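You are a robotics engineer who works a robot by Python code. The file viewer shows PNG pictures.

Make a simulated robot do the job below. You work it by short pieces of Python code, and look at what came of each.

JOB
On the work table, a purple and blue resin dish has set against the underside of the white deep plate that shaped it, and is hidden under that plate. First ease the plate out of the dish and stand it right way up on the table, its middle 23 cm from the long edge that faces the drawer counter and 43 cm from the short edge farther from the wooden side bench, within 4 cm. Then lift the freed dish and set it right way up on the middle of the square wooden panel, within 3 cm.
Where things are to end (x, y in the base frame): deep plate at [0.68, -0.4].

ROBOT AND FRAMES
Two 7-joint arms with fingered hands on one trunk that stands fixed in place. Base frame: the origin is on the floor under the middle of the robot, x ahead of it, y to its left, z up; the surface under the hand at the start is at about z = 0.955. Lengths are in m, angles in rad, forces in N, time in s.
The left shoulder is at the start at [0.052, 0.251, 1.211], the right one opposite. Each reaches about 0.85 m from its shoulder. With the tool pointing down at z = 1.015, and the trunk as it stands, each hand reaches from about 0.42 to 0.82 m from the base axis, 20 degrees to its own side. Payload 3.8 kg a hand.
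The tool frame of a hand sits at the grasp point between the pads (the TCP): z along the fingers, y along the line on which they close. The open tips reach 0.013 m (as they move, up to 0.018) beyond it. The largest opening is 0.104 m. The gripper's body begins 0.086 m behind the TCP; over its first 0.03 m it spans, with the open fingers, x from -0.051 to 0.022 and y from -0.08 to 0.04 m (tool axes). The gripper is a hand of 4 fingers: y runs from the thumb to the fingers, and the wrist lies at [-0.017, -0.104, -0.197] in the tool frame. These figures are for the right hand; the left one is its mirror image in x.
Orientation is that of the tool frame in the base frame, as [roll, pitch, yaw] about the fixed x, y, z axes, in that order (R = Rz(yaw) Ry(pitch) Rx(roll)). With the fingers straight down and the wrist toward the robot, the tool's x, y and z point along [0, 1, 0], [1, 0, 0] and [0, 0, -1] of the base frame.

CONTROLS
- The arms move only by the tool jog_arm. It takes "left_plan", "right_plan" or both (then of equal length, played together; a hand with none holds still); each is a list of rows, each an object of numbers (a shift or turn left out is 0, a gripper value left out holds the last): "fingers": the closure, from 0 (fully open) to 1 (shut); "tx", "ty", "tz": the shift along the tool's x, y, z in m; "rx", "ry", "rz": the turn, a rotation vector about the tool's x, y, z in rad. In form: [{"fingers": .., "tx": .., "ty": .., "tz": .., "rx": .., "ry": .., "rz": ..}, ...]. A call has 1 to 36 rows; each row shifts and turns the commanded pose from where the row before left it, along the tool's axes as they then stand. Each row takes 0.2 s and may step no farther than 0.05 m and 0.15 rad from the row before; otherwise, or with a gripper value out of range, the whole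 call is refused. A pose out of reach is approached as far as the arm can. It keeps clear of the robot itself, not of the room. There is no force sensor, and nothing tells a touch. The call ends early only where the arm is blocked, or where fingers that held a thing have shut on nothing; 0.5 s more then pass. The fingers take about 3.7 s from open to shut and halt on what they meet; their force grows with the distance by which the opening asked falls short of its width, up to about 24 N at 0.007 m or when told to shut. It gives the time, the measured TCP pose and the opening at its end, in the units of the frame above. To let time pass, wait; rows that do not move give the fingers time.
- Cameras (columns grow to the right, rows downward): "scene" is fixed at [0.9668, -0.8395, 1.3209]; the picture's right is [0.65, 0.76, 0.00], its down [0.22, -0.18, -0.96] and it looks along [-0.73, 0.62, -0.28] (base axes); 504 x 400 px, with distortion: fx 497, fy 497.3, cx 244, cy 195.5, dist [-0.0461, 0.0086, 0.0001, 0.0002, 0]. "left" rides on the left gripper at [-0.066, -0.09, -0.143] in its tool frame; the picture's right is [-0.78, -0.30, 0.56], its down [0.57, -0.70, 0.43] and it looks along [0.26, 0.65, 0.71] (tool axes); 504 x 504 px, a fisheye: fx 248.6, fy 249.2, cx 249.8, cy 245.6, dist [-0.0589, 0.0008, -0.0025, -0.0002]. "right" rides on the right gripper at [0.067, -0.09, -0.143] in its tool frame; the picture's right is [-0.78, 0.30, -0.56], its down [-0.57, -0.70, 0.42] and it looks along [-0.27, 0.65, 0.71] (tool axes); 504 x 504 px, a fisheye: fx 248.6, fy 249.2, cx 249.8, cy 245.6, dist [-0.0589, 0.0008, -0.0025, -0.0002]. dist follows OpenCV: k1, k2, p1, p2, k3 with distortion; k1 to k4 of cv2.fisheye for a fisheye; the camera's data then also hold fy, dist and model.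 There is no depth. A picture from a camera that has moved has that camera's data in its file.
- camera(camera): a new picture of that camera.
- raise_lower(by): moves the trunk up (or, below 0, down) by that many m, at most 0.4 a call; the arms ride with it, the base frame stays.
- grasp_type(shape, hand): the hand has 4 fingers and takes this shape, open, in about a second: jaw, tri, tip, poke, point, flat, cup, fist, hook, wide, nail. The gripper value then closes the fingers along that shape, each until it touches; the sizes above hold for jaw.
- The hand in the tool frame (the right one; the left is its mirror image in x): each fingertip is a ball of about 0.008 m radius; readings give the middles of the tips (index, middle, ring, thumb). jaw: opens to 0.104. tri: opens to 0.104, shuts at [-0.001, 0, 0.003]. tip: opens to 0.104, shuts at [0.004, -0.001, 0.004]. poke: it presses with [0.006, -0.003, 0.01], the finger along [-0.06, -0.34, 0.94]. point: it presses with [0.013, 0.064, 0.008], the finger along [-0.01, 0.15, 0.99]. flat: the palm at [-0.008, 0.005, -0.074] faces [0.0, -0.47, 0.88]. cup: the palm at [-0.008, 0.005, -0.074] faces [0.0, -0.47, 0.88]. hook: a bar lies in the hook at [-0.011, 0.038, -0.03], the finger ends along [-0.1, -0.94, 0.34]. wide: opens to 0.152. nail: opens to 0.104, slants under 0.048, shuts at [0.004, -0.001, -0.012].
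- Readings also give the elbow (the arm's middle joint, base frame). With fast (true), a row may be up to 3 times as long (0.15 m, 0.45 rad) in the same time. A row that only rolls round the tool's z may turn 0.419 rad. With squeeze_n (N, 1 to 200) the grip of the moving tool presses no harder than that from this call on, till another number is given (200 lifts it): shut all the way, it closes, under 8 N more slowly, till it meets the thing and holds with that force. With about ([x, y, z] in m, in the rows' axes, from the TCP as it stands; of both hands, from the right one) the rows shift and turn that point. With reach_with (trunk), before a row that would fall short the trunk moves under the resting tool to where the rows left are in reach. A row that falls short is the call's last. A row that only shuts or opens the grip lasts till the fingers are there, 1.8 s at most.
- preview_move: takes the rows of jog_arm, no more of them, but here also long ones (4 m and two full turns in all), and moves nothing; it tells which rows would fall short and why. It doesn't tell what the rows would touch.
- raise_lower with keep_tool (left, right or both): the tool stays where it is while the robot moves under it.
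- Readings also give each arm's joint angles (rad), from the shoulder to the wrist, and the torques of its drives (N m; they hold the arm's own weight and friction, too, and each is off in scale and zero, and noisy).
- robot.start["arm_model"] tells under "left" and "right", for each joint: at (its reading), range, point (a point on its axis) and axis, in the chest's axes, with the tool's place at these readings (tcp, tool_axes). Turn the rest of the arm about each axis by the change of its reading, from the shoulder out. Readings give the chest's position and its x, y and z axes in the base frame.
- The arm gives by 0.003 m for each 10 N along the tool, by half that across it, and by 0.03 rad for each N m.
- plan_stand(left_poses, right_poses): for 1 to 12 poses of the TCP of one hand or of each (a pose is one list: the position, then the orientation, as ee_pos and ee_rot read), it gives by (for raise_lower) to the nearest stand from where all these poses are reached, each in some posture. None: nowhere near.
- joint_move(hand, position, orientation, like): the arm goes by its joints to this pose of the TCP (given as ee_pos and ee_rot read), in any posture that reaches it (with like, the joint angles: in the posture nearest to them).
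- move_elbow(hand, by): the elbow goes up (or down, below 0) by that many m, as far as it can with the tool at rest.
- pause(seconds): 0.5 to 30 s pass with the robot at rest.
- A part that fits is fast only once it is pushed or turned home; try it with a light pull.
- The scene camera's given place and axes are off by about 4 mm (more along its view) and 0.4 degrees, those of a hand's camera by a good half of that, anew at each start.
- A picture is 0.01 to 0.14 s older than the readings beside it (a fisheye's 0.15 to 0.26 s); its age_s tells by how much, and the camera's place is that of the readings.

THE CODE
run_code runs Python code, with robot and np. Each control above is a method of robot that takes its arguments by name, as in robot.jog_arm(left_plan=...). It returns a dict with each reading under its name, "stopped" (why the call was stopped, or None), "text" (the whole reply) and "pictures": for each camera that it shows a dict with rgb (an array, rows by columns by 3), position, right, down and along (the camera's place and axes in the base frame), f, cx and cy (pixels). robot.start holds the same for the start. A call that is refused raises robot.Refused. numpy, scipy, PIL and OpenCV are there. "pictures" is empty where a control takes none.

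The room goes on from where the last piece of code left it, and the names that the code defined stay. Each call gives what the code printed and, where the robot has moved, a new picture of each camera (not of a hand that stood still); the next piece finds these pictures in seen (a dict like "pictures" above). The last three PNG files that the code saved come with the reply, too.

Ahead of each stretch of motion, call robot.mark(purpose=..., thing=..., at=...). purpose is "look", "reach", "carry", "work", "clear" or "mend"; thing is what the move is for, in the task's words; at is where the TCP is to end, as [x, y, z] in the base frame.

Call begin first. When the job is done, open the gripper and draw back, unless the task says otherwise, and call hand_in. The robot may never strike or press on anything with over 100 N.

Request:
begin()

```text
The code runs in /workdir/runs/start0.
clock: 0.0
left_ee_pos: [0.5362, -0.0455, 1.2153]
left_ee_rot: [-3.14, -0.002, 1.572]
left_gripper_width: 0.104
left_shape: jaw
left_fingertips: [[-0.0116, 0.0594, 0.0033], [0.0112, 0.0596, 0.004], [0.0347, 0.0599, -0.0005], [0.0003, -0.0604, 0.0007]]
left_joint angles: [1.672, -0.065, -0.908, 1.417, 0.747, -2.016, 1.061]
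left_joint torques: [17.12, -0.02, 7.09, 0.83, -0.7, 0.43, -0.04]
left_elbow: [0.3726, 0.2078, 1.2336]
right_ee_pos: [0.3482, -0.4715, 1.262]
right_ee_rot: [-3.14, -0.002, 1.573]
right_gripper_width: 0.1037
right_shape: jaw
right_fingertips: [[0.0119, 0.0588, 0.0027], [-0.011, 0.0601, 0.0036], [-0.035, 0.0588, -0.0001], [0.0001, -0.0607, 0.0012]]
right_joint angles: [0.813, 2.117, -0.225, 1.972, 2.044, -1.262, 0.241]
right_joint torques: [3.89, 7.73, 6.12, -2.32, -0.02, 0.76, -0.01]
right_elbow: [-0.0348, -0.5285, 1.3516]
trunk travel left (down, up): [-0.362, 0.394]
chest position: [0.0344, -0.0006, 1.2113]
chest axes: [[0.9962, 0.0005, -0.0869], [-0.0004, 1.0, 0.0017], [0.0869, -0.0016, 0.9962]]
at 0 s; pictures: scene, right, left
```

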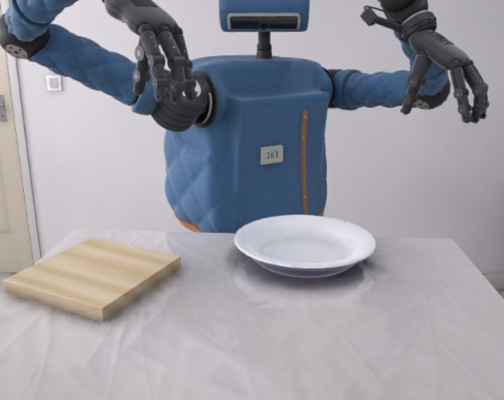

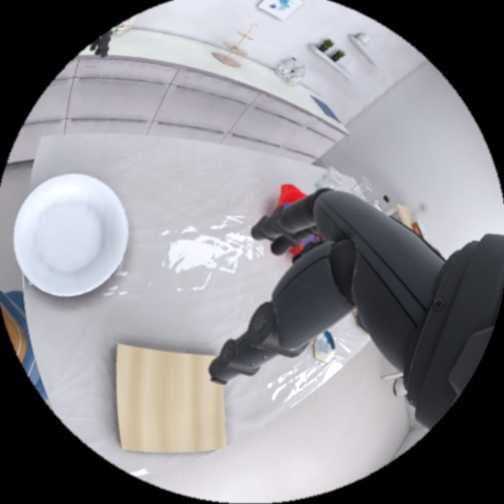

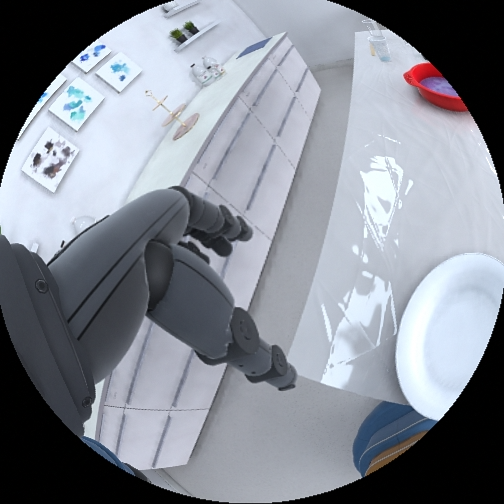

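```python
import numpy as np, cv2, json
from PIL import Image
S=robot.start
print(S.keys())
for k,p in S['pictures'].items():
    print(k,{a:b for a,b in p.items() if a!='rgb'})
    Image.fromarray(p['rgb']).save(f'{k}0.png')
print(S['arm_model'])
p=S['pictures']['scene']['rgb']
Image.fromarray(p[190:310,215:395]).resize((1260,840),Image.BICUBIC).save('a.png')
Image.fromarray(S['pictures']['right']['rgb']).resize((1260,1260),Image.BICUBIC).save('b.png')
Image.fromarray(S['pictures']['left']['rgb']).resize((1260,1260),Image.BICUBIC).save('c.png')
```

```text
dict_keys(['stopped', 'text', 'clock', 'left_ee_pos', 'left_ee_rot', 'left_gripper_width', 'left_shape', 'left_fingertips', 'left_joint angles', 'left_joint torques', 'left_elbow', 'right_ee_pos', 'right_ee_rot', 'right_gripper_width', 'right_shape', 'right_fingertips', 'right_joint angles', 'right_joint torques', 'right_elbow', 'trunk travel left (down, up)', 'chest position', 'chest axes', 'pictures', 'arm_model'])
scene {'position': array([ 0.9668, -0.8395,  1.3209]), 'right': array([0.6497, 0.7602, 0.    ]), 'down': array([ 0.2165, -0.185 , -0.9586]), 'along': array([-0.7287,  0.6228, -0.2848]), 'f': 497.0, 'cx': 244.0, 'cy': 195.5, 'fy': 497.3, 'dist': array([-0.0461,  0.0086,  0.0001,  0.0002,  0.    ]), 'model': 'radial', 'age_s': 0.03}
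right {'position': array([ 0.2572, -0.4056,  1.4063]), 'right': array([ 0.298 , -0.7762,  0.5555]), 'down': array([-0.7008, -0.5731, -0.4248]), 'along': array([ 0.6482, -0.2627, -0.7147]), 'f': 248.6, 'cx': 249.8, 'cy': 245.6, 'fy': 249.2, 'dist': array([-0.0589,  0.0008, -0.0025, -0.0002]), 'model': 'fisheye', 'age_s': 0.186}
left {'position': array([ 0.4444, -0.1118,  1.3574]), 'right': array([-0.2967, -0.7759, -0.5567]), 'down': array([-0.702 ,  0.5724, -0.4237]), 'along': array([ 0.6475,  0.2651, -0.7145]), 'f': 248.6, 'cx': 249.8, 'cy': 245.6, 'fy': 249.2, 'dist': array([-0.0589,  0.0008, -0.0025, -0.0002]), 'model': 'fisheye', 'age_s': 0.196}
{'left': {'at': [1.67203, -0.06475, -0.90809, 1.41703, 0.74718, -2.01603, 1.06099], 'range': [[-1.15192, 2.96706], [-0.40143, 2.56563], [-2.56563, 2.56563], [0.03491, 2.51327], [-2.86234, 2.86234], [-2.00713, 2.00713], [-3.00197, 3.00197]], 'point': [[0.0167, 0.1837, 0.0004], [0.0167, 0.2527, 0.0002], [0.1127, 0.2464, 0.0103], [0.3333, 0.2086, 0.0516], [0.3666, 0.1354, 0.1106], [0.3744, -0.0237, 0.2354], [0.4112, -0.0238, 0.1946]], 'axis': [[-0.0001, -1.0, 0.0017], [-0.1037, 0.0017, 0.9946], [-0.9925, 0.0647, -0.1036], [0.042, -0.6153, -0.7872], [-0.0387, 0.7863, -0.6167], [-0.6477, -0.4897, -0.5837], [-0.6701, 0.0015, 0.7423]], 'slides': [False, False, False, False, False, False, False], 'tcp': [0.4958, -0.0409, 0.0489], 'tool_axes': [[-0.0004, 1.0, -0.0023], [0.9961, 0.0006, 0.0884], [0.0884, -0.0023, -0.9961]]}, 'right': {'at': [0.8128, 2.11708, -0.22445, 1.97292, 2.04308, -1.2617, 0.24068], 'range': [[-1.15192, 2.96706], [-0.40143, 2.56563], [-2.56563, 2.56563], [0.03491, 2.51327], [-2.86234, 2.86234], [-2.00713, 2.00713], [-3.00197, 3.00197]], 'point': [[0.0167, -0.1796, 0.001], [0.0167, -0.2486, 0.0011], [-0.0199, -0.3312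, 0.0357], [-0.0814, -0.5273, 0.1335], [0.0024, -0.5301, 0.1874], [0.1826, -0.4838, 0.267], [0.2195, -0.4839, 0.2262]], 'axis': [[-0.0001, -1.0, 0.0017], [-0.6855, -0.0011, -0.7281], [-0.3784, -0.8538, 0.3576], [-0.4538, 0.5078, 0.7323], [0.8905, 0.2285, 0.3934], [0.1776, -0.9707, 0.162], [0.6699, -0.0013, -0.7424]], 'slides': [False, False, False, False, False, False, False], 'tcp': [0.304, -0.4674, 0.0804], 'tool_axes': [[-0.0006, 1.0, -0.0023], [0.9961, 0.0008, 0.0883], [0.0883, -0.0022, -0.9961]]}}
at 0 s; pictures: a.png, b.png, c.png
```

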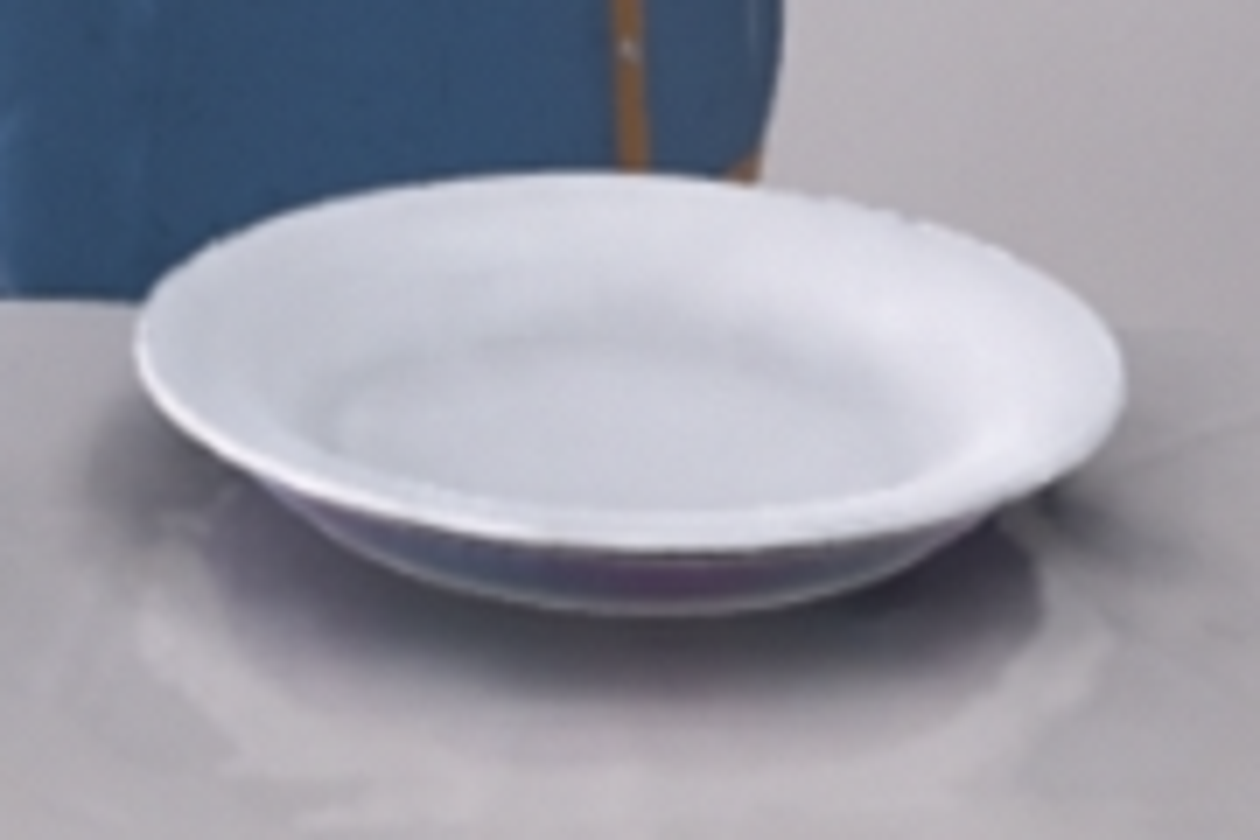

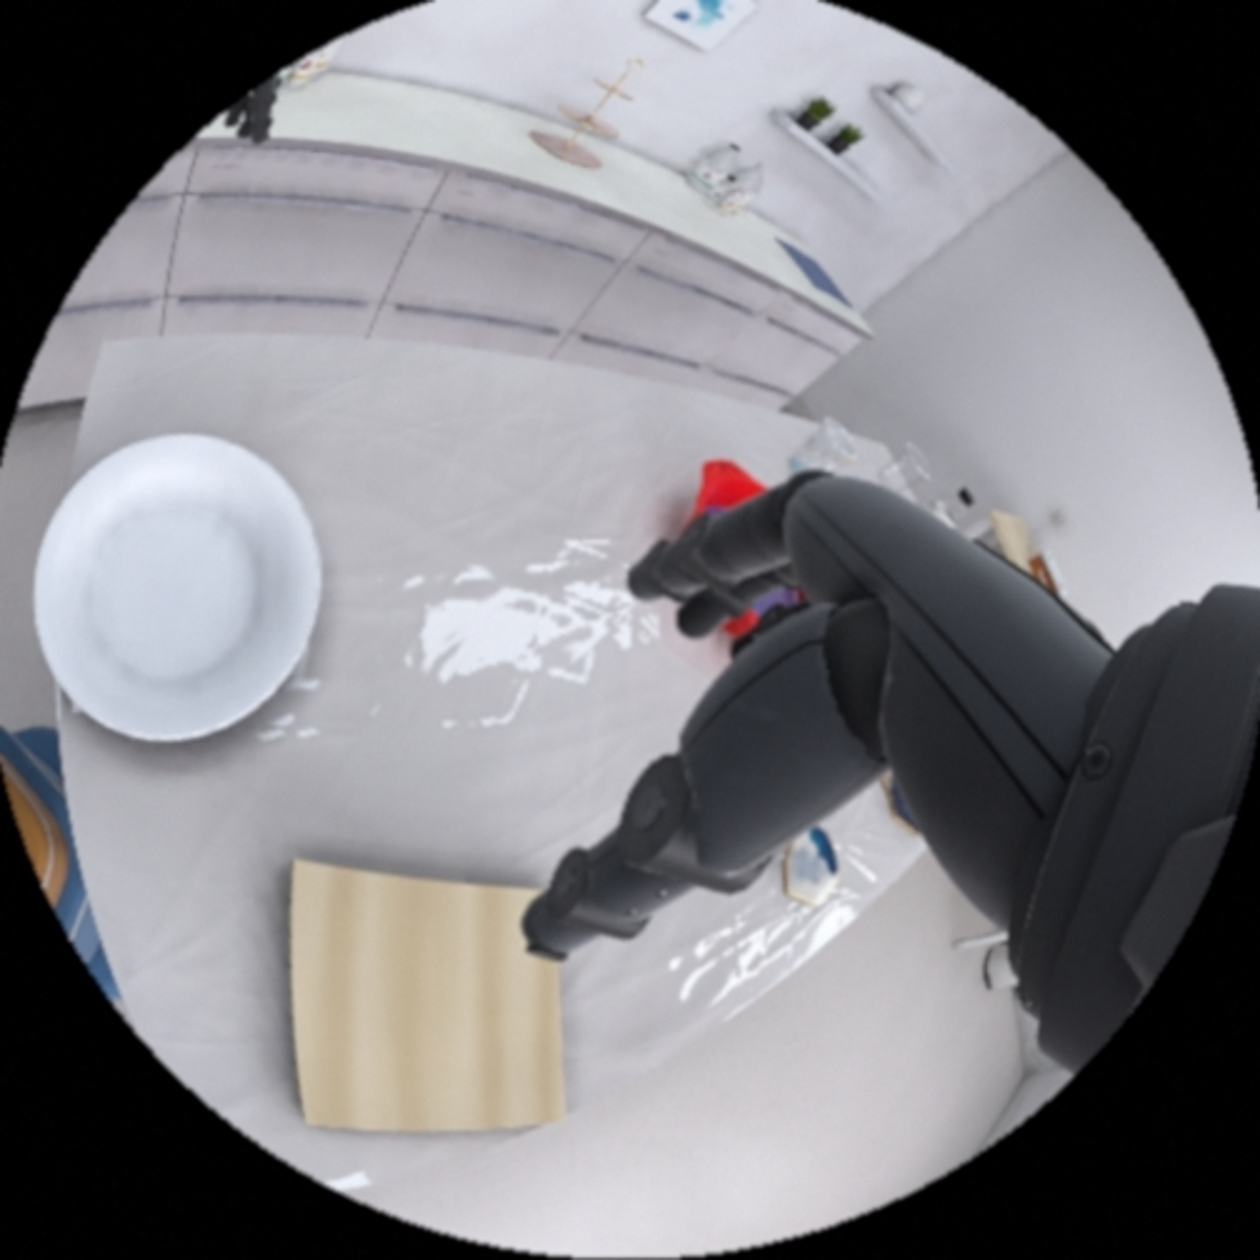

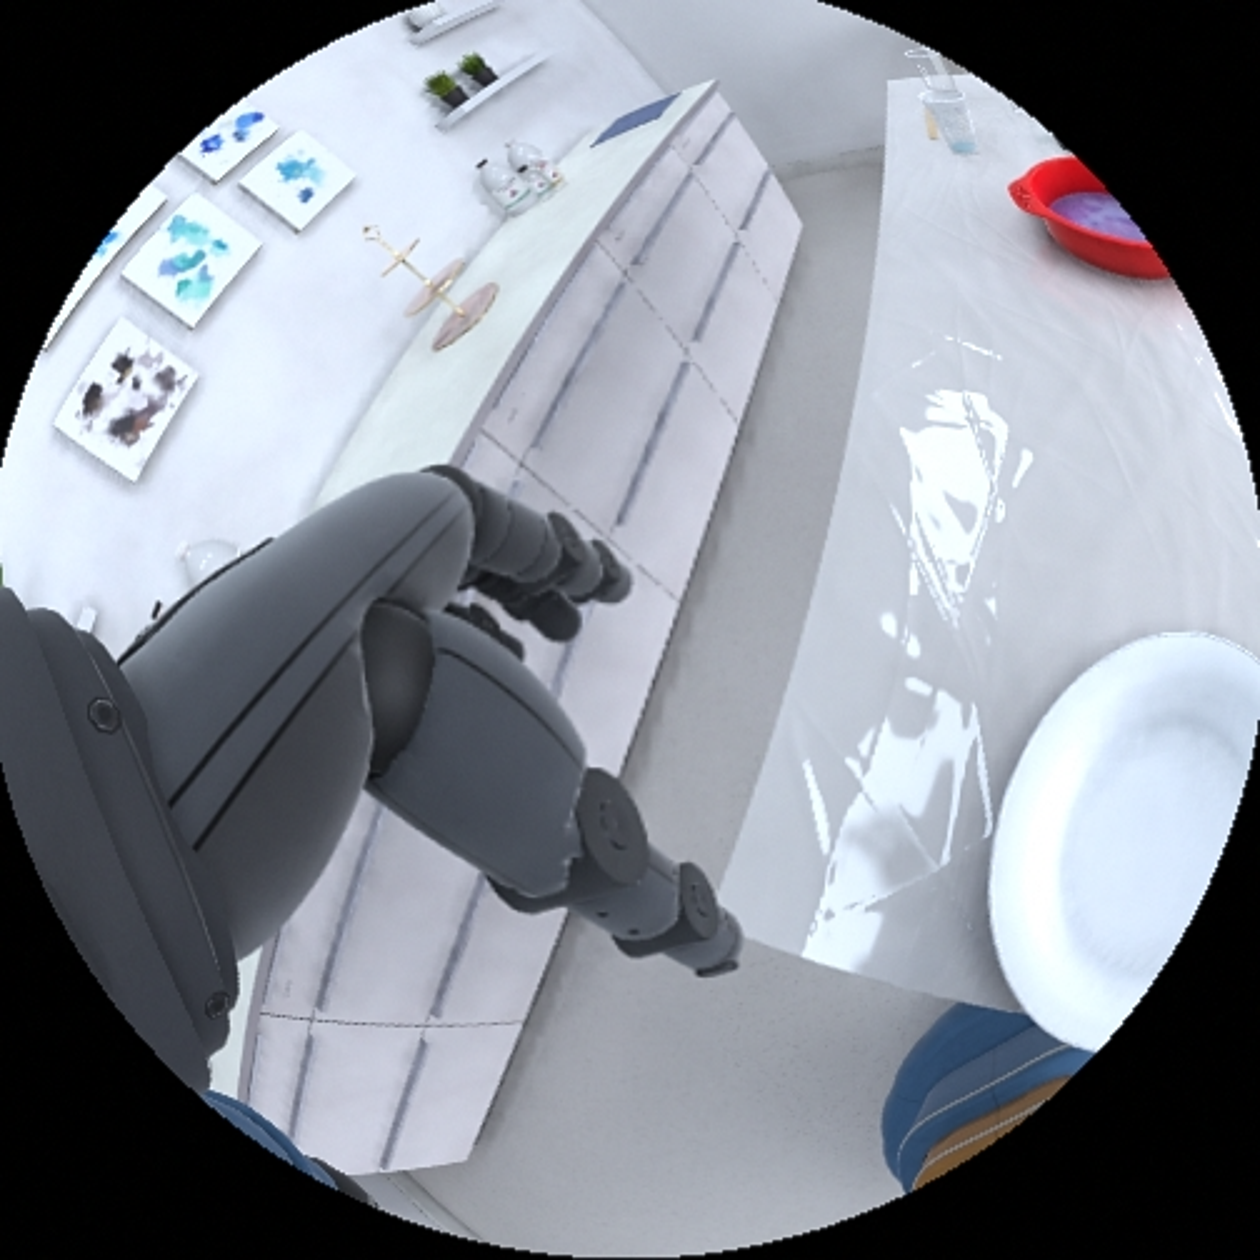

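```python
from scipy.spatial.transform import Rotation as Rot
from scipy.optimize import least_squares
def proj(p,P):
    P=np.asarray(P,float); sh=P.shape[:-1]; d=P.reshape(-1,3)-p['position']
    x=d@p['right']; y=d@p['down']; z=d@p['along']; k=p['dist']
    if p['model']=='fisheye':
        r=np.hypot(x,y)+1e-12; t=np.arctan2(r,z)
        td=t*(1+k[0]*t**2+k[1]*t**4+k[2]*t**6+k[3]*t**8)
        td=np.where(t>1.4,9,td)
        u=x/r*td; v=y/r*td
    else:
        z=np.where(z<1e-3,1e-3,z)
        a=x/z;b=y/z;r2=a*a+b*b; s=1+k[0]*r2+k[1]*r2**2+k[4]*r2**3
        u=a*s+2*k[2]*a*b+k[3]*(r2+2*a*a); v=b*s+k[2]*(r2+2*b*b)+2*k[3]*a*b
    return np.stack([u*p['f']+p['cx'],v*p['fy']+p['cy']],-1).reshape(*sh,2)
def ray(p,uv):
    K=np.array([[p['f'],0,p['cx']],[0,p['fy'],p['cy']],[0,0,1]])
    uv=np.asarray(uv,float).reshape(-1,1,2)
    if p['model']=='fisheye': n=cv2.fisheye.undistortPoints(uv,K,np.array(p['dist']))
    else: n=cv2.undistortPoints(uv,K,np.array(p['dist']))
    n=n.reshape(-1,2)
    d=n[:,:1]*p['right']+n[:,1:]*p['down']+p['along']
    return d/np.linalg.norm(d,axis=1,keepdims=True)
def onz(p,uv,z):
    d=ray(p,uv); t=(z-p['position'][2])/d[:,2]
    return p['position']+d*t[:,None]
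def tri(obs):
    A=np.zeros((3,3));b=np.zeros(3)
    for p,uv in obs:
        d=ray(p,uv)[0];M=np.eye(3)-np.outer(d,d);A+=M;b+=M@p['position']
    X=np.linalg.solve(A,b)
    return X,[np.round(proj(p,X)-uv,1) for p,uv in obs]
def ortho(p,z,x0=0.0,x1=1.1,y0=-1.0,y1=0.2,res=0.001):
    xs=np.arange(x1,x0,-res); ys=np.arange(y1,y0,-res)
    X,Y=np.meshgrid(xs,ys,indexing='ij')
    uv=proj(p,np.stack([X,Y,np.full_like(X,z)],-1)).astype(np.float32)
    im=cv2.remap(p['rgb'],uv[...,0],uv[...,1],cv2.INTER_CUBIC)
    for x in np.arange(np.ceil(x0*10)/10,x1,0.1):
        r=int(round((x1-x)/res)); cv2.line(im,(0,r),(im.shape[1],r),(0,160,0),1); cv2.putText(im,f'{x:.1f}',(2,r-2),0,0.5,(255,0,0),1)
    for y in np.arange(np.ceil(y0*10)/10,y1,0.1):
        c=int(round((y1-y)/res)); cv2.line(im,(c,0),(c,im.shape[0]),(0,160,0),1); cv2.putText(im,f'{y:.1f}',(c+2,14),0,0.5,(255,0,0),1)
    return im
P0=S['pictures']
for k,n in zip(['scene','right','left'],'abc'):
    Image.fromarray(ortho(P0[k],0.955)).save(n+'.png')
```

```text
at 0 s; pictures: a.png, b.png, c.png
```

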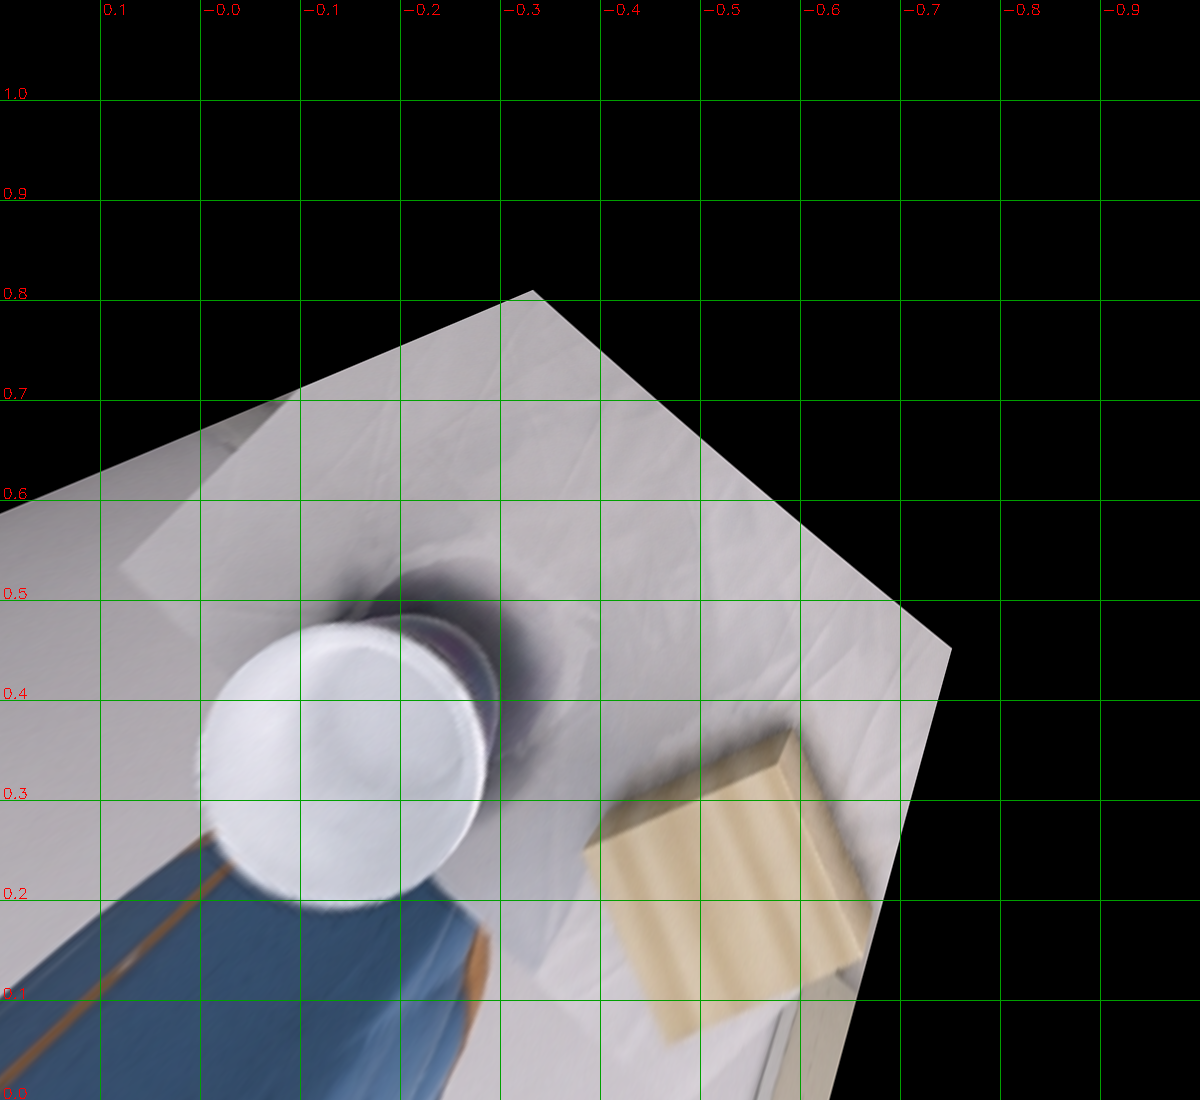

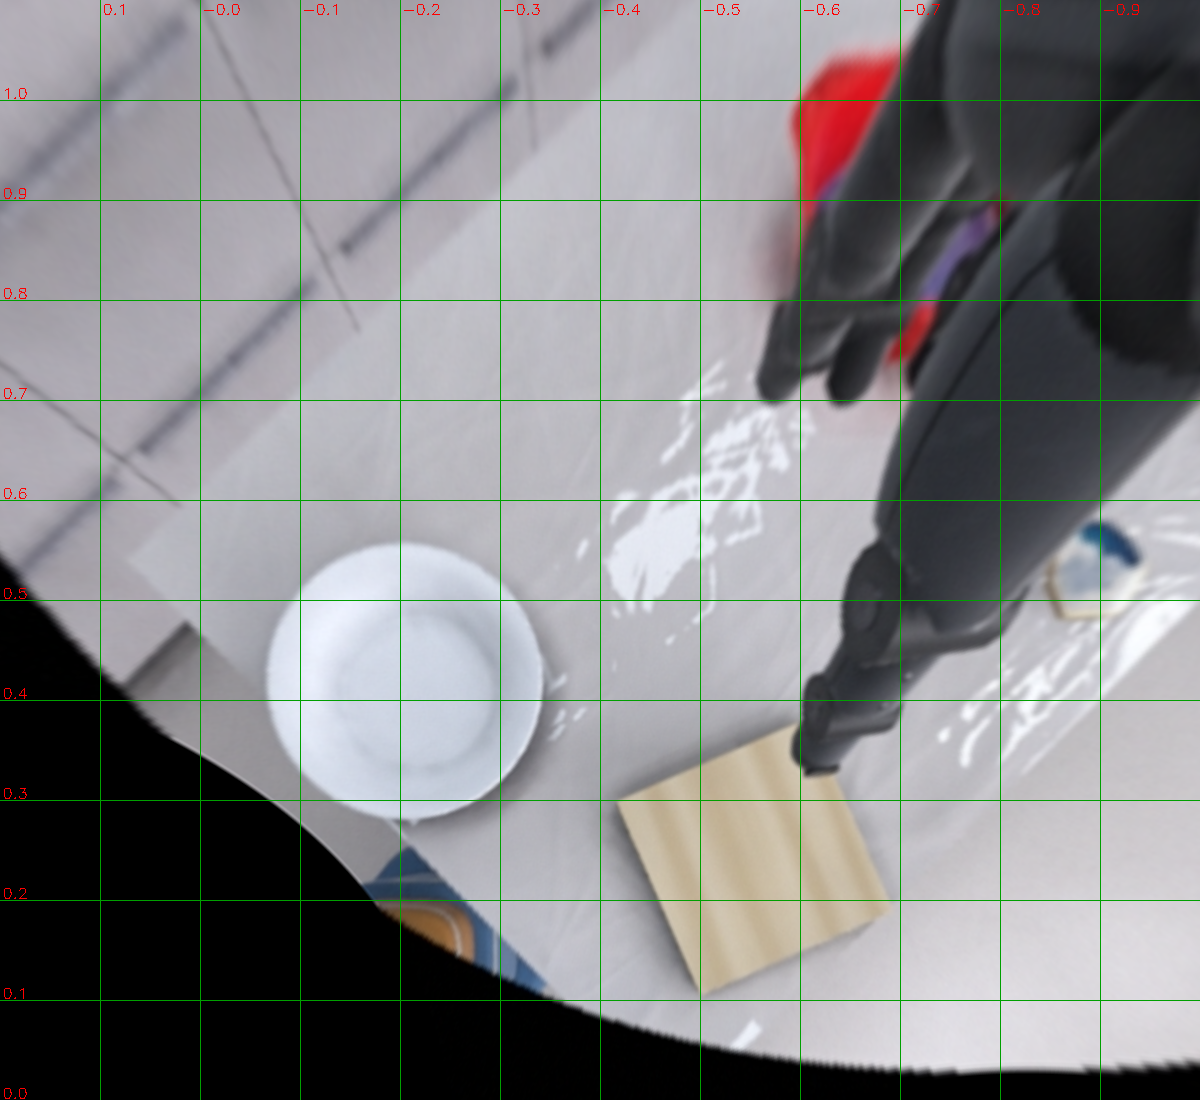

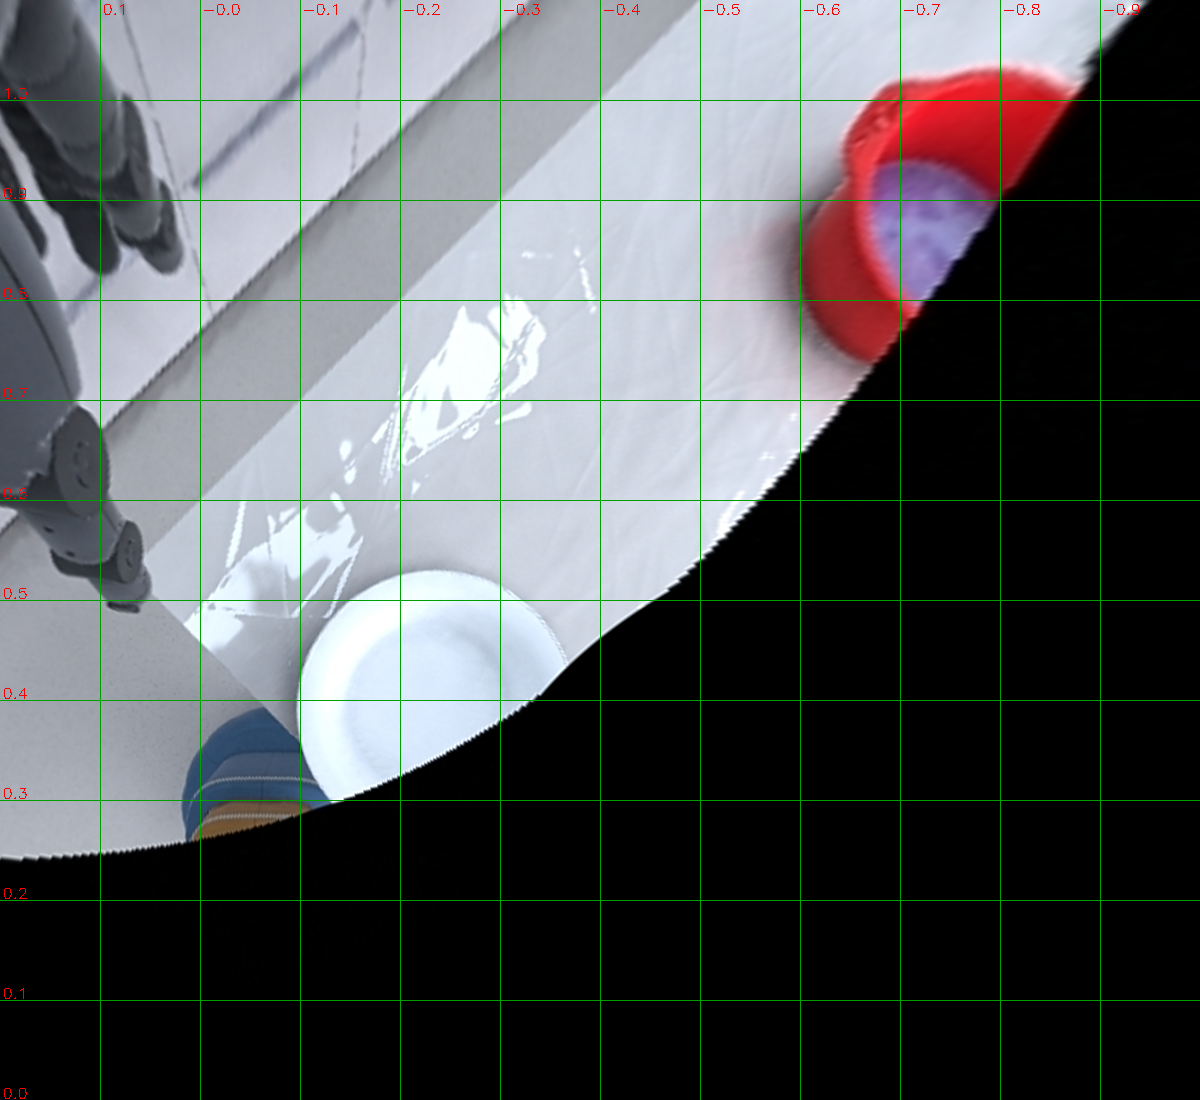

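```python
def sc(pts): return (np.array(pts,float)+0.5)/7-0.5+[215,190]
def hc(pts): return (np.array(pts,float)+0.5)/2.5-0.5
rim={'scene':sc([(135,345),(165,280),(290,212),(430,183),(580,171),(720,178),(880,207),(1020,262),(1105,325),(1126,380),(1085,450),(980,505),(830,540),(680,552),(520,542),(380,515),(250,470),(165,405)]),
'right':hc([(185,433),(255,453),(305,510),(321,575),(305,650),(250,715),(170,741),(100,722),(50,665),(34,595),(55,515),(110,455)]),
'left':hc([(1185,632),(1245,650),(1120,650),(1060,700),(1010,780),(989,870),(1003,960),(1040,1020),(1085,1048)])}
def res(q):
    out=[]
    for k,uv in rim.items():
        X=onz(P0[k],uv,q[2]); out+=list(np.hypot(X[:,0]-q[0],X[:,1]-q[1])-q[3])
    return out
f=least_squares(res,[0.4,-0.22,1.0,0.12]);print(f.x,np.round(f.fun*1000,1))
for z in (0.99,0.995,1.0,1.005):
  for k,uv in rim.items():
    X=onz(P0[k],uv,z); g=least_squares(lambda q:np.hypot(X[:,0]-q[0],X[:,1]-q[1])-q[2],[.4,-.2,.12]); print(z,k,g.x.round(4),np.std(g.fun).round(4))
# average several scene pictures
ims=[robot.camera(camera='scene')['pictures']['scene']['rgb'].astype(float) for i in range(6)]
av=np.mean(ims,0)
c=av[235:300,225:385]; c=(np.clip(c/200,0,1)**0.7*255).astype(np.uint8)
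Image.fromarray(c).resize((1600,650),Image.BICUBIC).save('a.png')
Image.fromarray(av[220:340,0:200].astype(np.uint8)).resize((1400,840),Image.BICUBIC).save('b.png')
Image.fromarray(av[0:140,90:504].astype(np.uint8)).resize((414*4,560),Image.BICUBIC).save('c.png')
```

```text
[ 0.40345214 -0.22182345  0.99644651  0.12527607] [-3.5 -4.1 -1.7  0.4  5.   6.6  6.   2.9  3.   2.7  2.3  2.8  4.   5.4
  4.7  3.   1.5 -2.6  1.5  2.2  0.9  1.3  2.3  2.4  0.9 -0.7 -2.7 -2.9
 -3.1 -0.7 -5.4 -2.5 -8.2 -9.4 -7.  -4.8 -4.1 -1.2  2.7]
0.99 scene [ 0.3946 -0.2075  0.1299] 0.0024
0.99 right [ 0.4074 -0.2208  0.1274] 0.0009
0.99 left [ 0.3955 -0.2253  0.1262] 0.0008
0.995 scene [ 0.4032 -0.2171  0.1279] 0.0024
0.995 right [ 0.4056 -0.223   0.1258] 0.0009
0.995 left [ 0.3962 -0.2238  0.1245] 0.0008
1.0 scene [ 0.4119 -0.2266  0.126 ] 0.0023
1.0 right [ 0.4038 -0.2253  0.1243] 0.0009
1.0 left [ 0.3968 -0.2223  0.1228] 0.0008
1.005 scene [ 0.4205 -0.2362  0.124 ] 0.0023
1.005 right [ 0.402  -0.2275  0.1228] 0.0009
1.005 left [ 0.3975 -0.2207  0.1211] 0.0008
at 0 s; pictures: a.png, b.png, c.png
```

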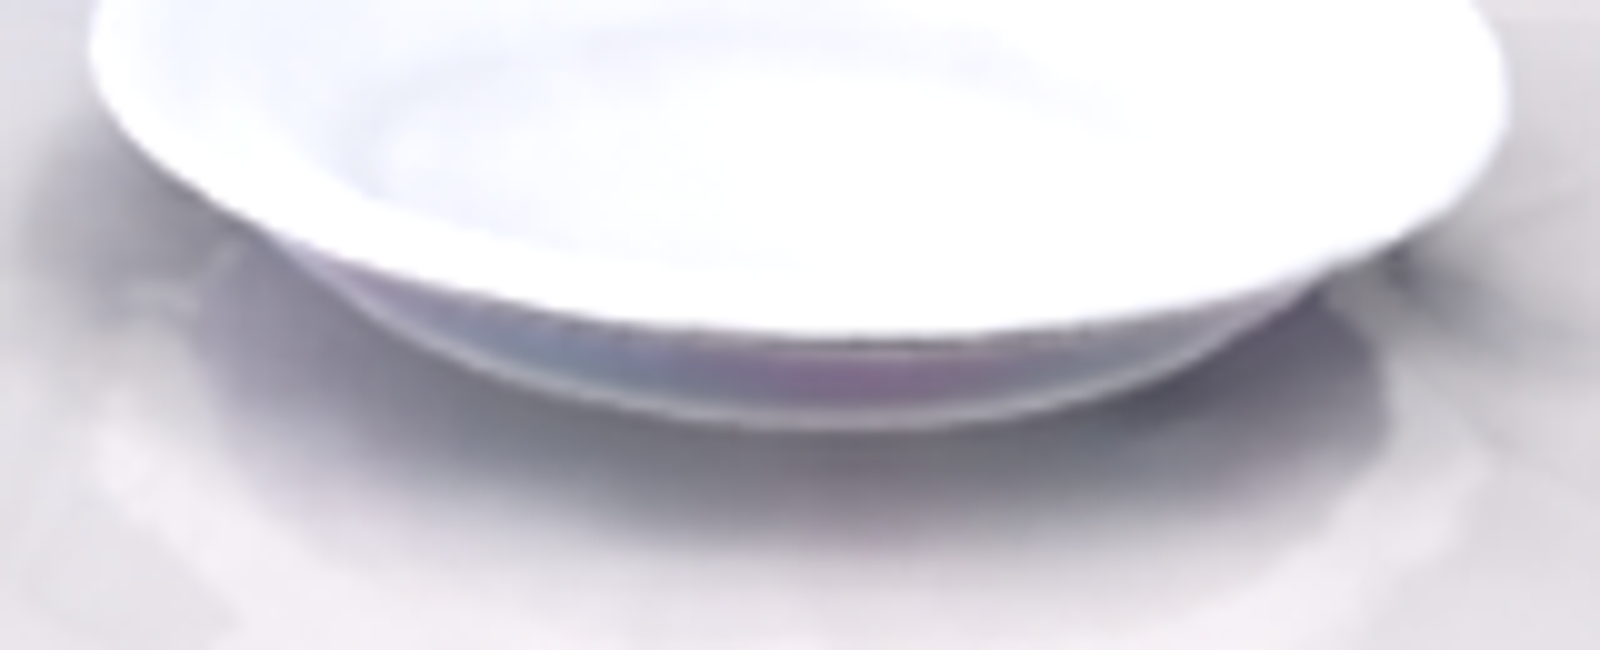

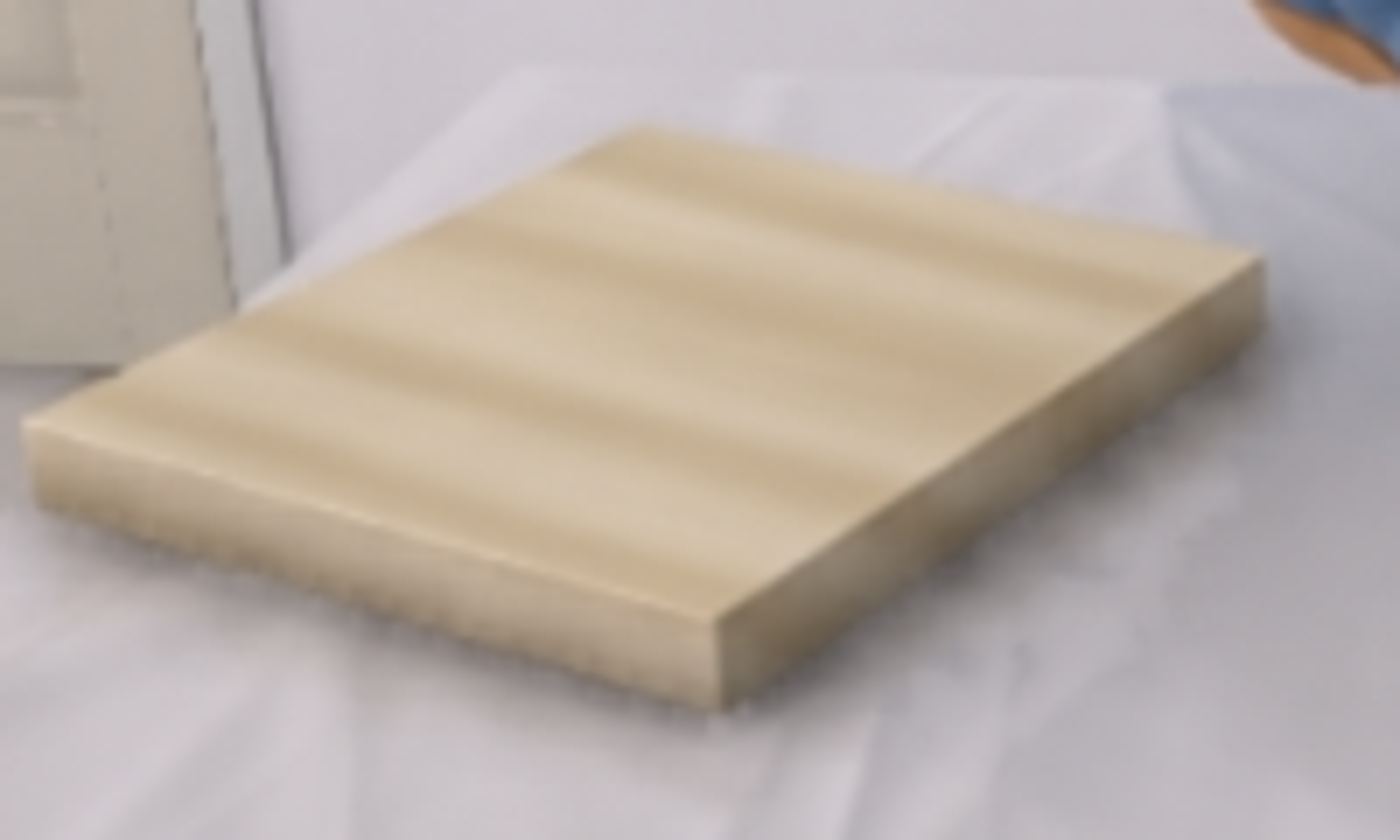

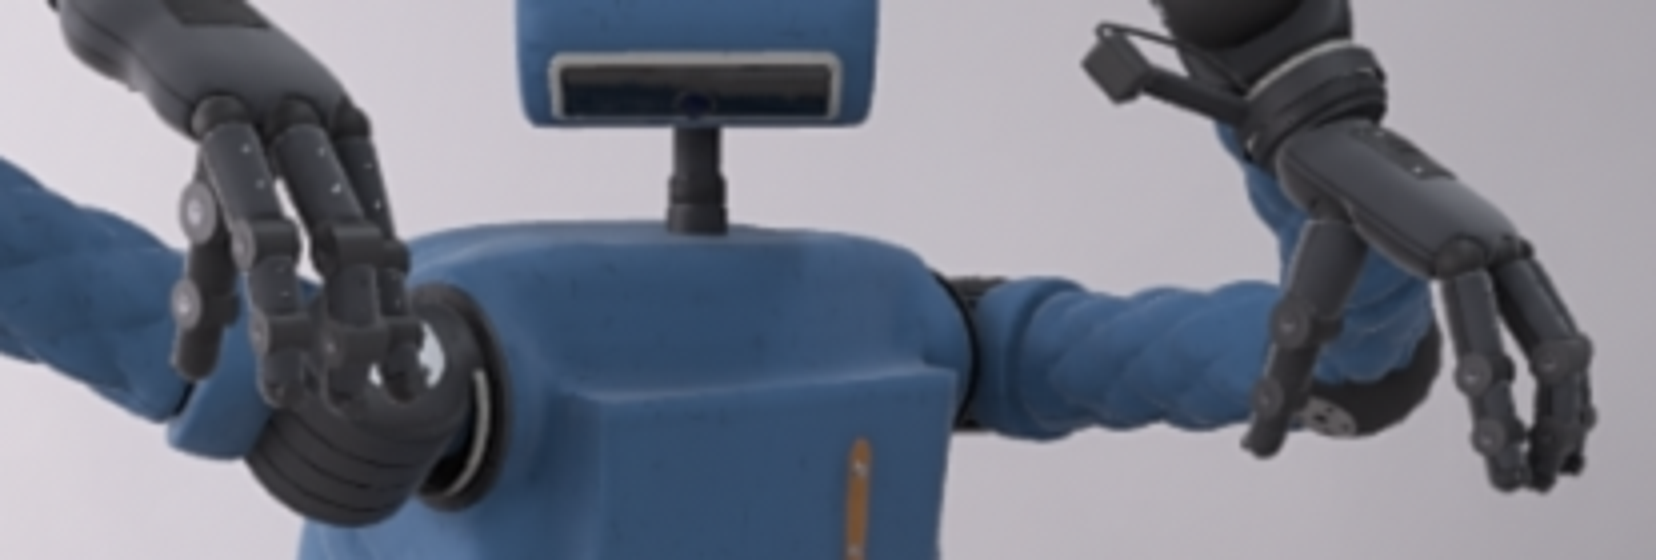

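```python
ps=P0['scene']
def s2(pts): return (np.array(pts,float)+0.5)/10-0.5+[225,235]
def s3(pts): return (np.array(pts,float)+0.5)/7-0.5+[0,220]
def circ(X):
    g=least_squares(lambda q:np.hypot(X[:,0]-q[0],X[:,1]-q[1])-q[2],[X[:,0].mean(),X[:,1].mean(),.1]); return g.x.round(4),np.std(g.fun).round(4)
base=s2([(420,350),(520,388),(640,415),(760,430),(860,432),(980,422),(1100,395),(1190,360)])
for z in (0.953,0.955,0.958): print('base',z,circ(onz(ps,base,z)))
C=np.array([0.405,-0.219])
print(np.hypot(*(onz(ps,base,0.955)[:,:2]-C).T))
refl=s2([(188,325),(215,410),(300,490),(1390,400),(1370,450),(1290,515)])
for z in (0.915,0.92,0.925,0.93,0.935): print('refl',z,circ(onz(ps,refl,z)),np.hypot(*(onz(ps,refl,z)[:,:2]-C).T).round(3))
# panel
top=s3([(645,120),(1265,255),(718,620),(22,420)]); bot=s3([(1265,328),(722,712),(35,505)])
print(onz(ps,bot,0.955))
rp=hc([(305,1123),(294,859),None or (553,890),(567,1118)])
for i in (0,1,3): print(tri([(ps,top[i]),(P0['right'],rp[i])]))
print(onz(ps,top,0.975),onz(ps,top,0.975).mean(0)); print(onz(P0['right'],rp,0.975),onz(P0['right'],rp,0.975)[[1,3]].mean(0))
# table corner
print(tri([(ps,[452.5,238.5]),(P0['right'],hc([(104,342)])[0])]))
im=av[205:310,215:395]; im=np.clip((im-170)/(240-170),0,1)*255
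Image.fromarray(im.astype(np.uint8)).resize((1440,840),Image.BICUBIC).save('a.png')
avr=np.mean([robot.camera(camera='right')['pictures']['right']['rgb'].astype(float) for i in range(4)],0)
pr=dict(P0['right']);pr['rgb']=(np.clip((avr-160)/(245-160),0,1)*255).astype(np.uint8)
Image.fromarray(ortho(pr,0.98,0.25,0.56,-0.38,-0.06,0.0004)).save('b.png')
im=av[235:310,215:395]; im=np.clip((im-90)/(190-90),0,1)*255
Image.fromarray(im.astype(np.uint8)).resize((1440,600),Image.BICUBIC).save('c.png')
```

```text
base 0.953 (array([ 0.3946, -0.2093,  0.0885]), np.float64(0.0003))
base 0.955 (array([ 0.3977, -0.2127,  0.088 ]), np.float64(0.0003))
base 0.958 (array([ 0.4024, -0.2178,  0.0873]), np.float64(0.0003))
[0.08220183 0.08026828 0.07882211 0.07875251 0.07865703 0.07879015
 0.07956503 0.08201843]
refl 0.915 (array([ 0.3727, -0.1832,  0.1147]), np.float64(0.0007)) [0.119 0.104 0.09  0.118 0.109 0.094]
refl 0.92 (array([ 0.38  , -0.1913,  0.1133]), np.float64(0.0007)) [0.115 0.103 0.093 0.115 0.107 0.095]
refl 0.925 (array([ 0.3873, -0.1994,  0.1118]), np.float64(0.0007)) [0.112 0.103 0.097 0.112 0.106 0.097]
refl 0.93 (array([ 0.3946, -0.2075,  0.1104]), np.float64(0.0007)) [0.109 0.105 0.101 0.11  0.107 0.101]
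refl 0.935 (array([ 0.402 , -0.2156,  0.109 ]), np.float64(0.0007)) [0.108 0.107 0.107 0.109 0.108 0.105]
[[ 0.28904977 -0.40680843  0.955     ]
 [ 0.37213879 -0.59173438  0.955     ]
 [ 0.18998254 -0.67242501  0.955     ]]
(array([ 0.11549602, -0.49274621,  0.98121556]), [array([-1.2, -0.3]), array([-0.9, -1. ])])
(array([ 0.29774719, -0.41419228,  0.97950186]), [array([-1.3,  0.1]), array([-0.6, -1.2])])
(array([ 0.19657505, -0.67531274,  0.9803007 ]), [array([-1.2, -0.5]), array([-0.7, -0.6])])
[[ 0.10283118 -0.48531188  0.975     ]
 [ 0.29001886 -0.40654586  0.975     ]
 [ 0.3716005  -0.59047803  0.975     ]
 [ 0.18764036 -0.67182664  0.975     ]] [ 0.23802272 -0.5385406   0.975     ]
[[ 0.11212266 -0.4960194   0.975     ]
 [ 0.29695249 -0.41623403  0.975     ]
 [ 0.37582823 -0.59754065  0.975     ]
 [ 0.19491786 -0.68073643  0.975     ]] [ 0.24593517 -0.54848523  0.975     ]
(array([0.53978694, 0.06921555, 0.95863849]), [array([-0.6,  0.6]), array([ 0.1, -0.6])])
at 0 s; pictures: a.png, b.png, c.png
```

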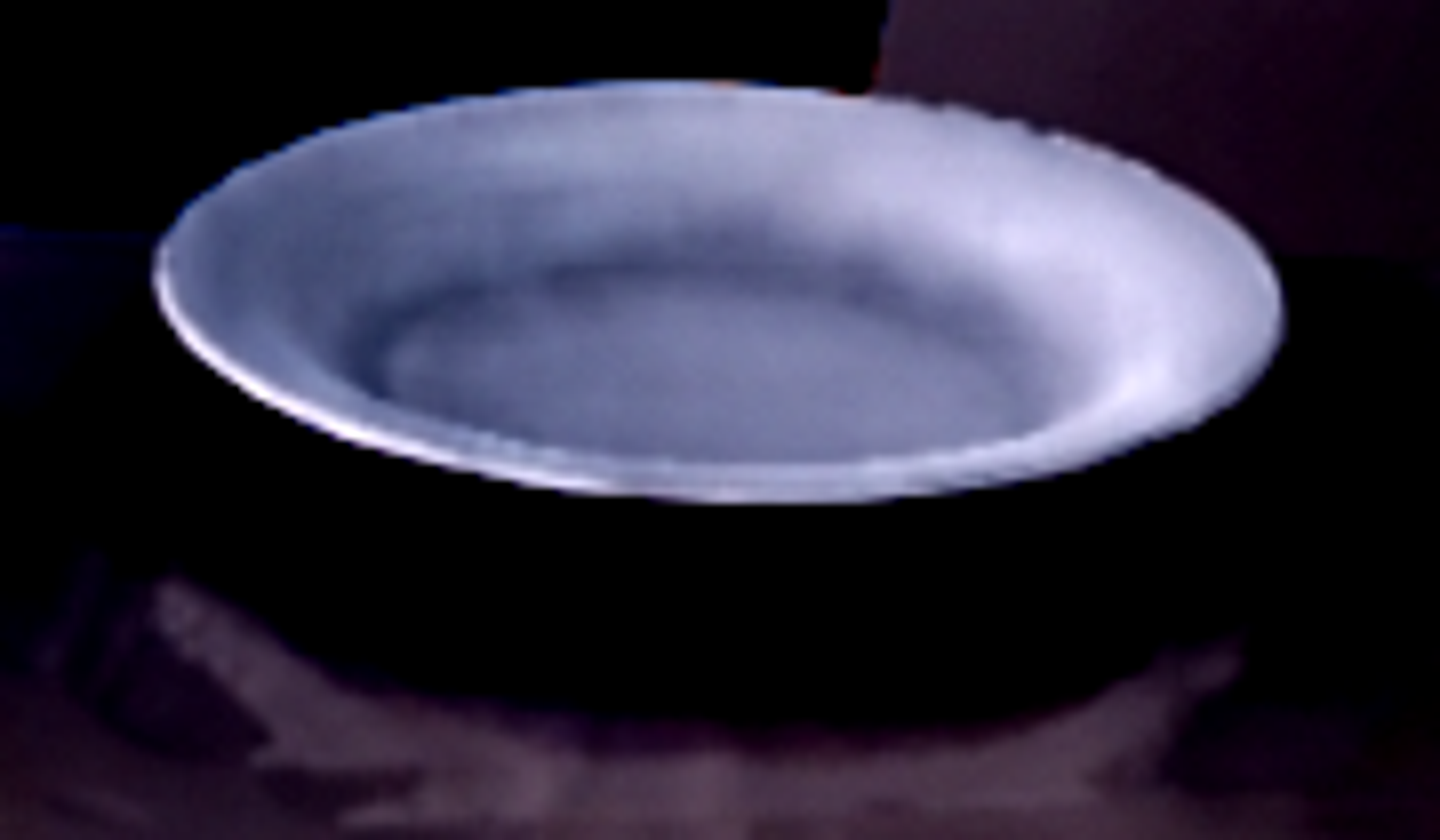

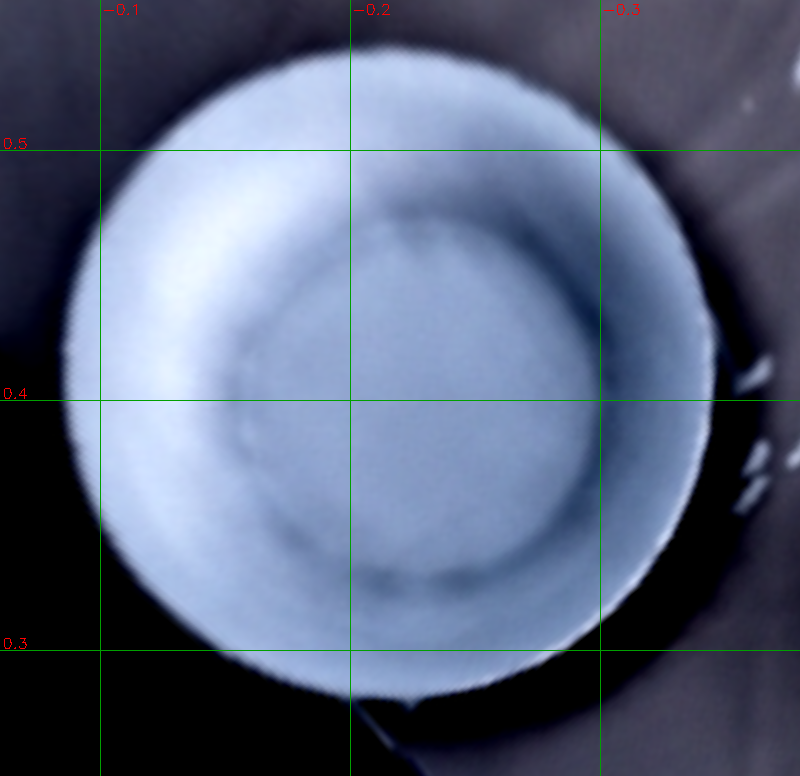

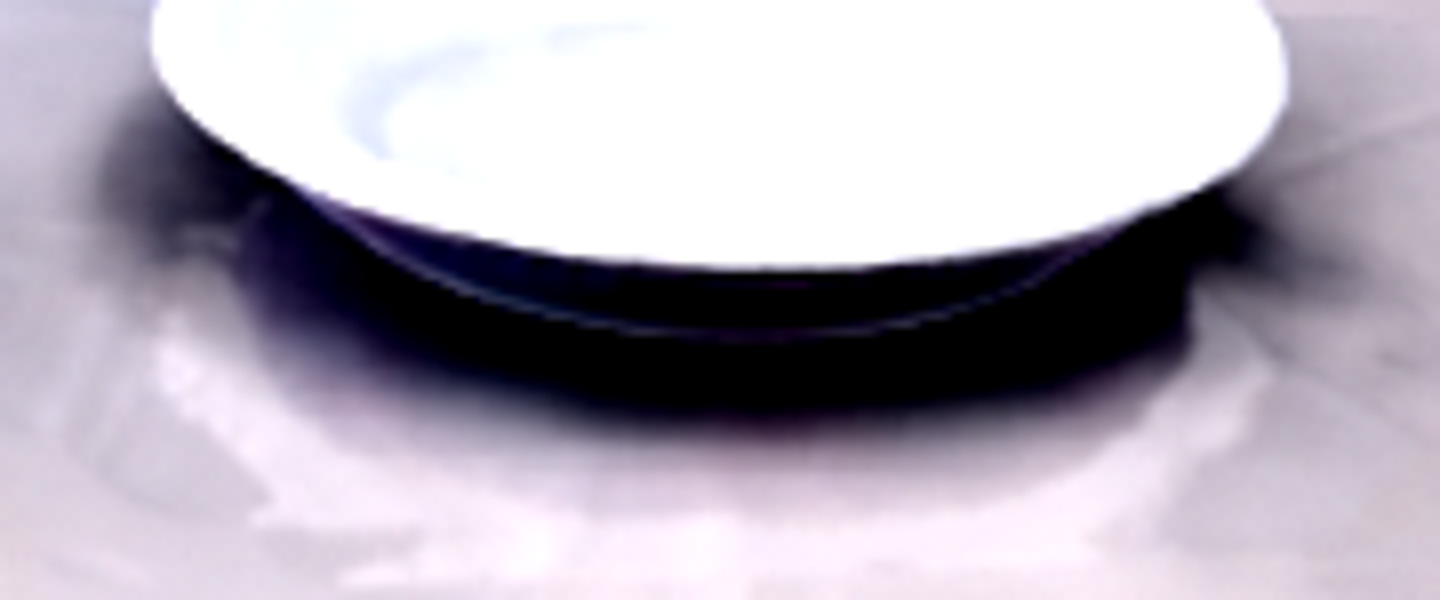

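```python
def rimpose(C,phi,r,z,tilt,sup=True,psi=0,pitch=0):
    # phi: place on the rim; tilt: tool z below horizontal; psi: turn about the rim's normal
    ph=np.radians(phi);t=np.radians(tilt)
    o=np.array([np.cos(ph),np.sin(ph),0]);up=np.array([0,0,1.])
    zt=-o*np.cos(t)-up*np.sin(t); n=up*np.cos(t)-o*np.sin(t)
    y=-n if sup else n
    R=np.stack([np.cross(y,zt),y,zt],1)
    R=Rot.from_rotvec(n*np.radians(psi)).as_matrix()@R
    R=R@Rot.from_rotvec([np.radians(pitch)*(-1 if sup else 1),0,0]).as_matrix()
    return np.array([C[0],C[1],z])+o*r,R
def pl(p,R): return [float(v) for v in list(p)+list(Rot.from_matrix(R).as_euler('xyz'))]
CP=np.array([0.403,-0.222]);CT=np.array([0.68,-0.40]);CW=np.array([0.244,-0.544])
for x in (0.75,0.8,0.85,0.9,0.95,1.0,1.1):
    r=robot.plan_stand(right_poses=[[x,-0.25,1.0,np.pi,0,np.pi/2]]); print(x,r['text'][:300])
```

```text
0.75 by: -0.2
0.8 by: None
0.85 by: None
0.9 by: None
0.95 by: None
1.0 by: None
1.1 by: None
at 0 s; pictures: scene
```

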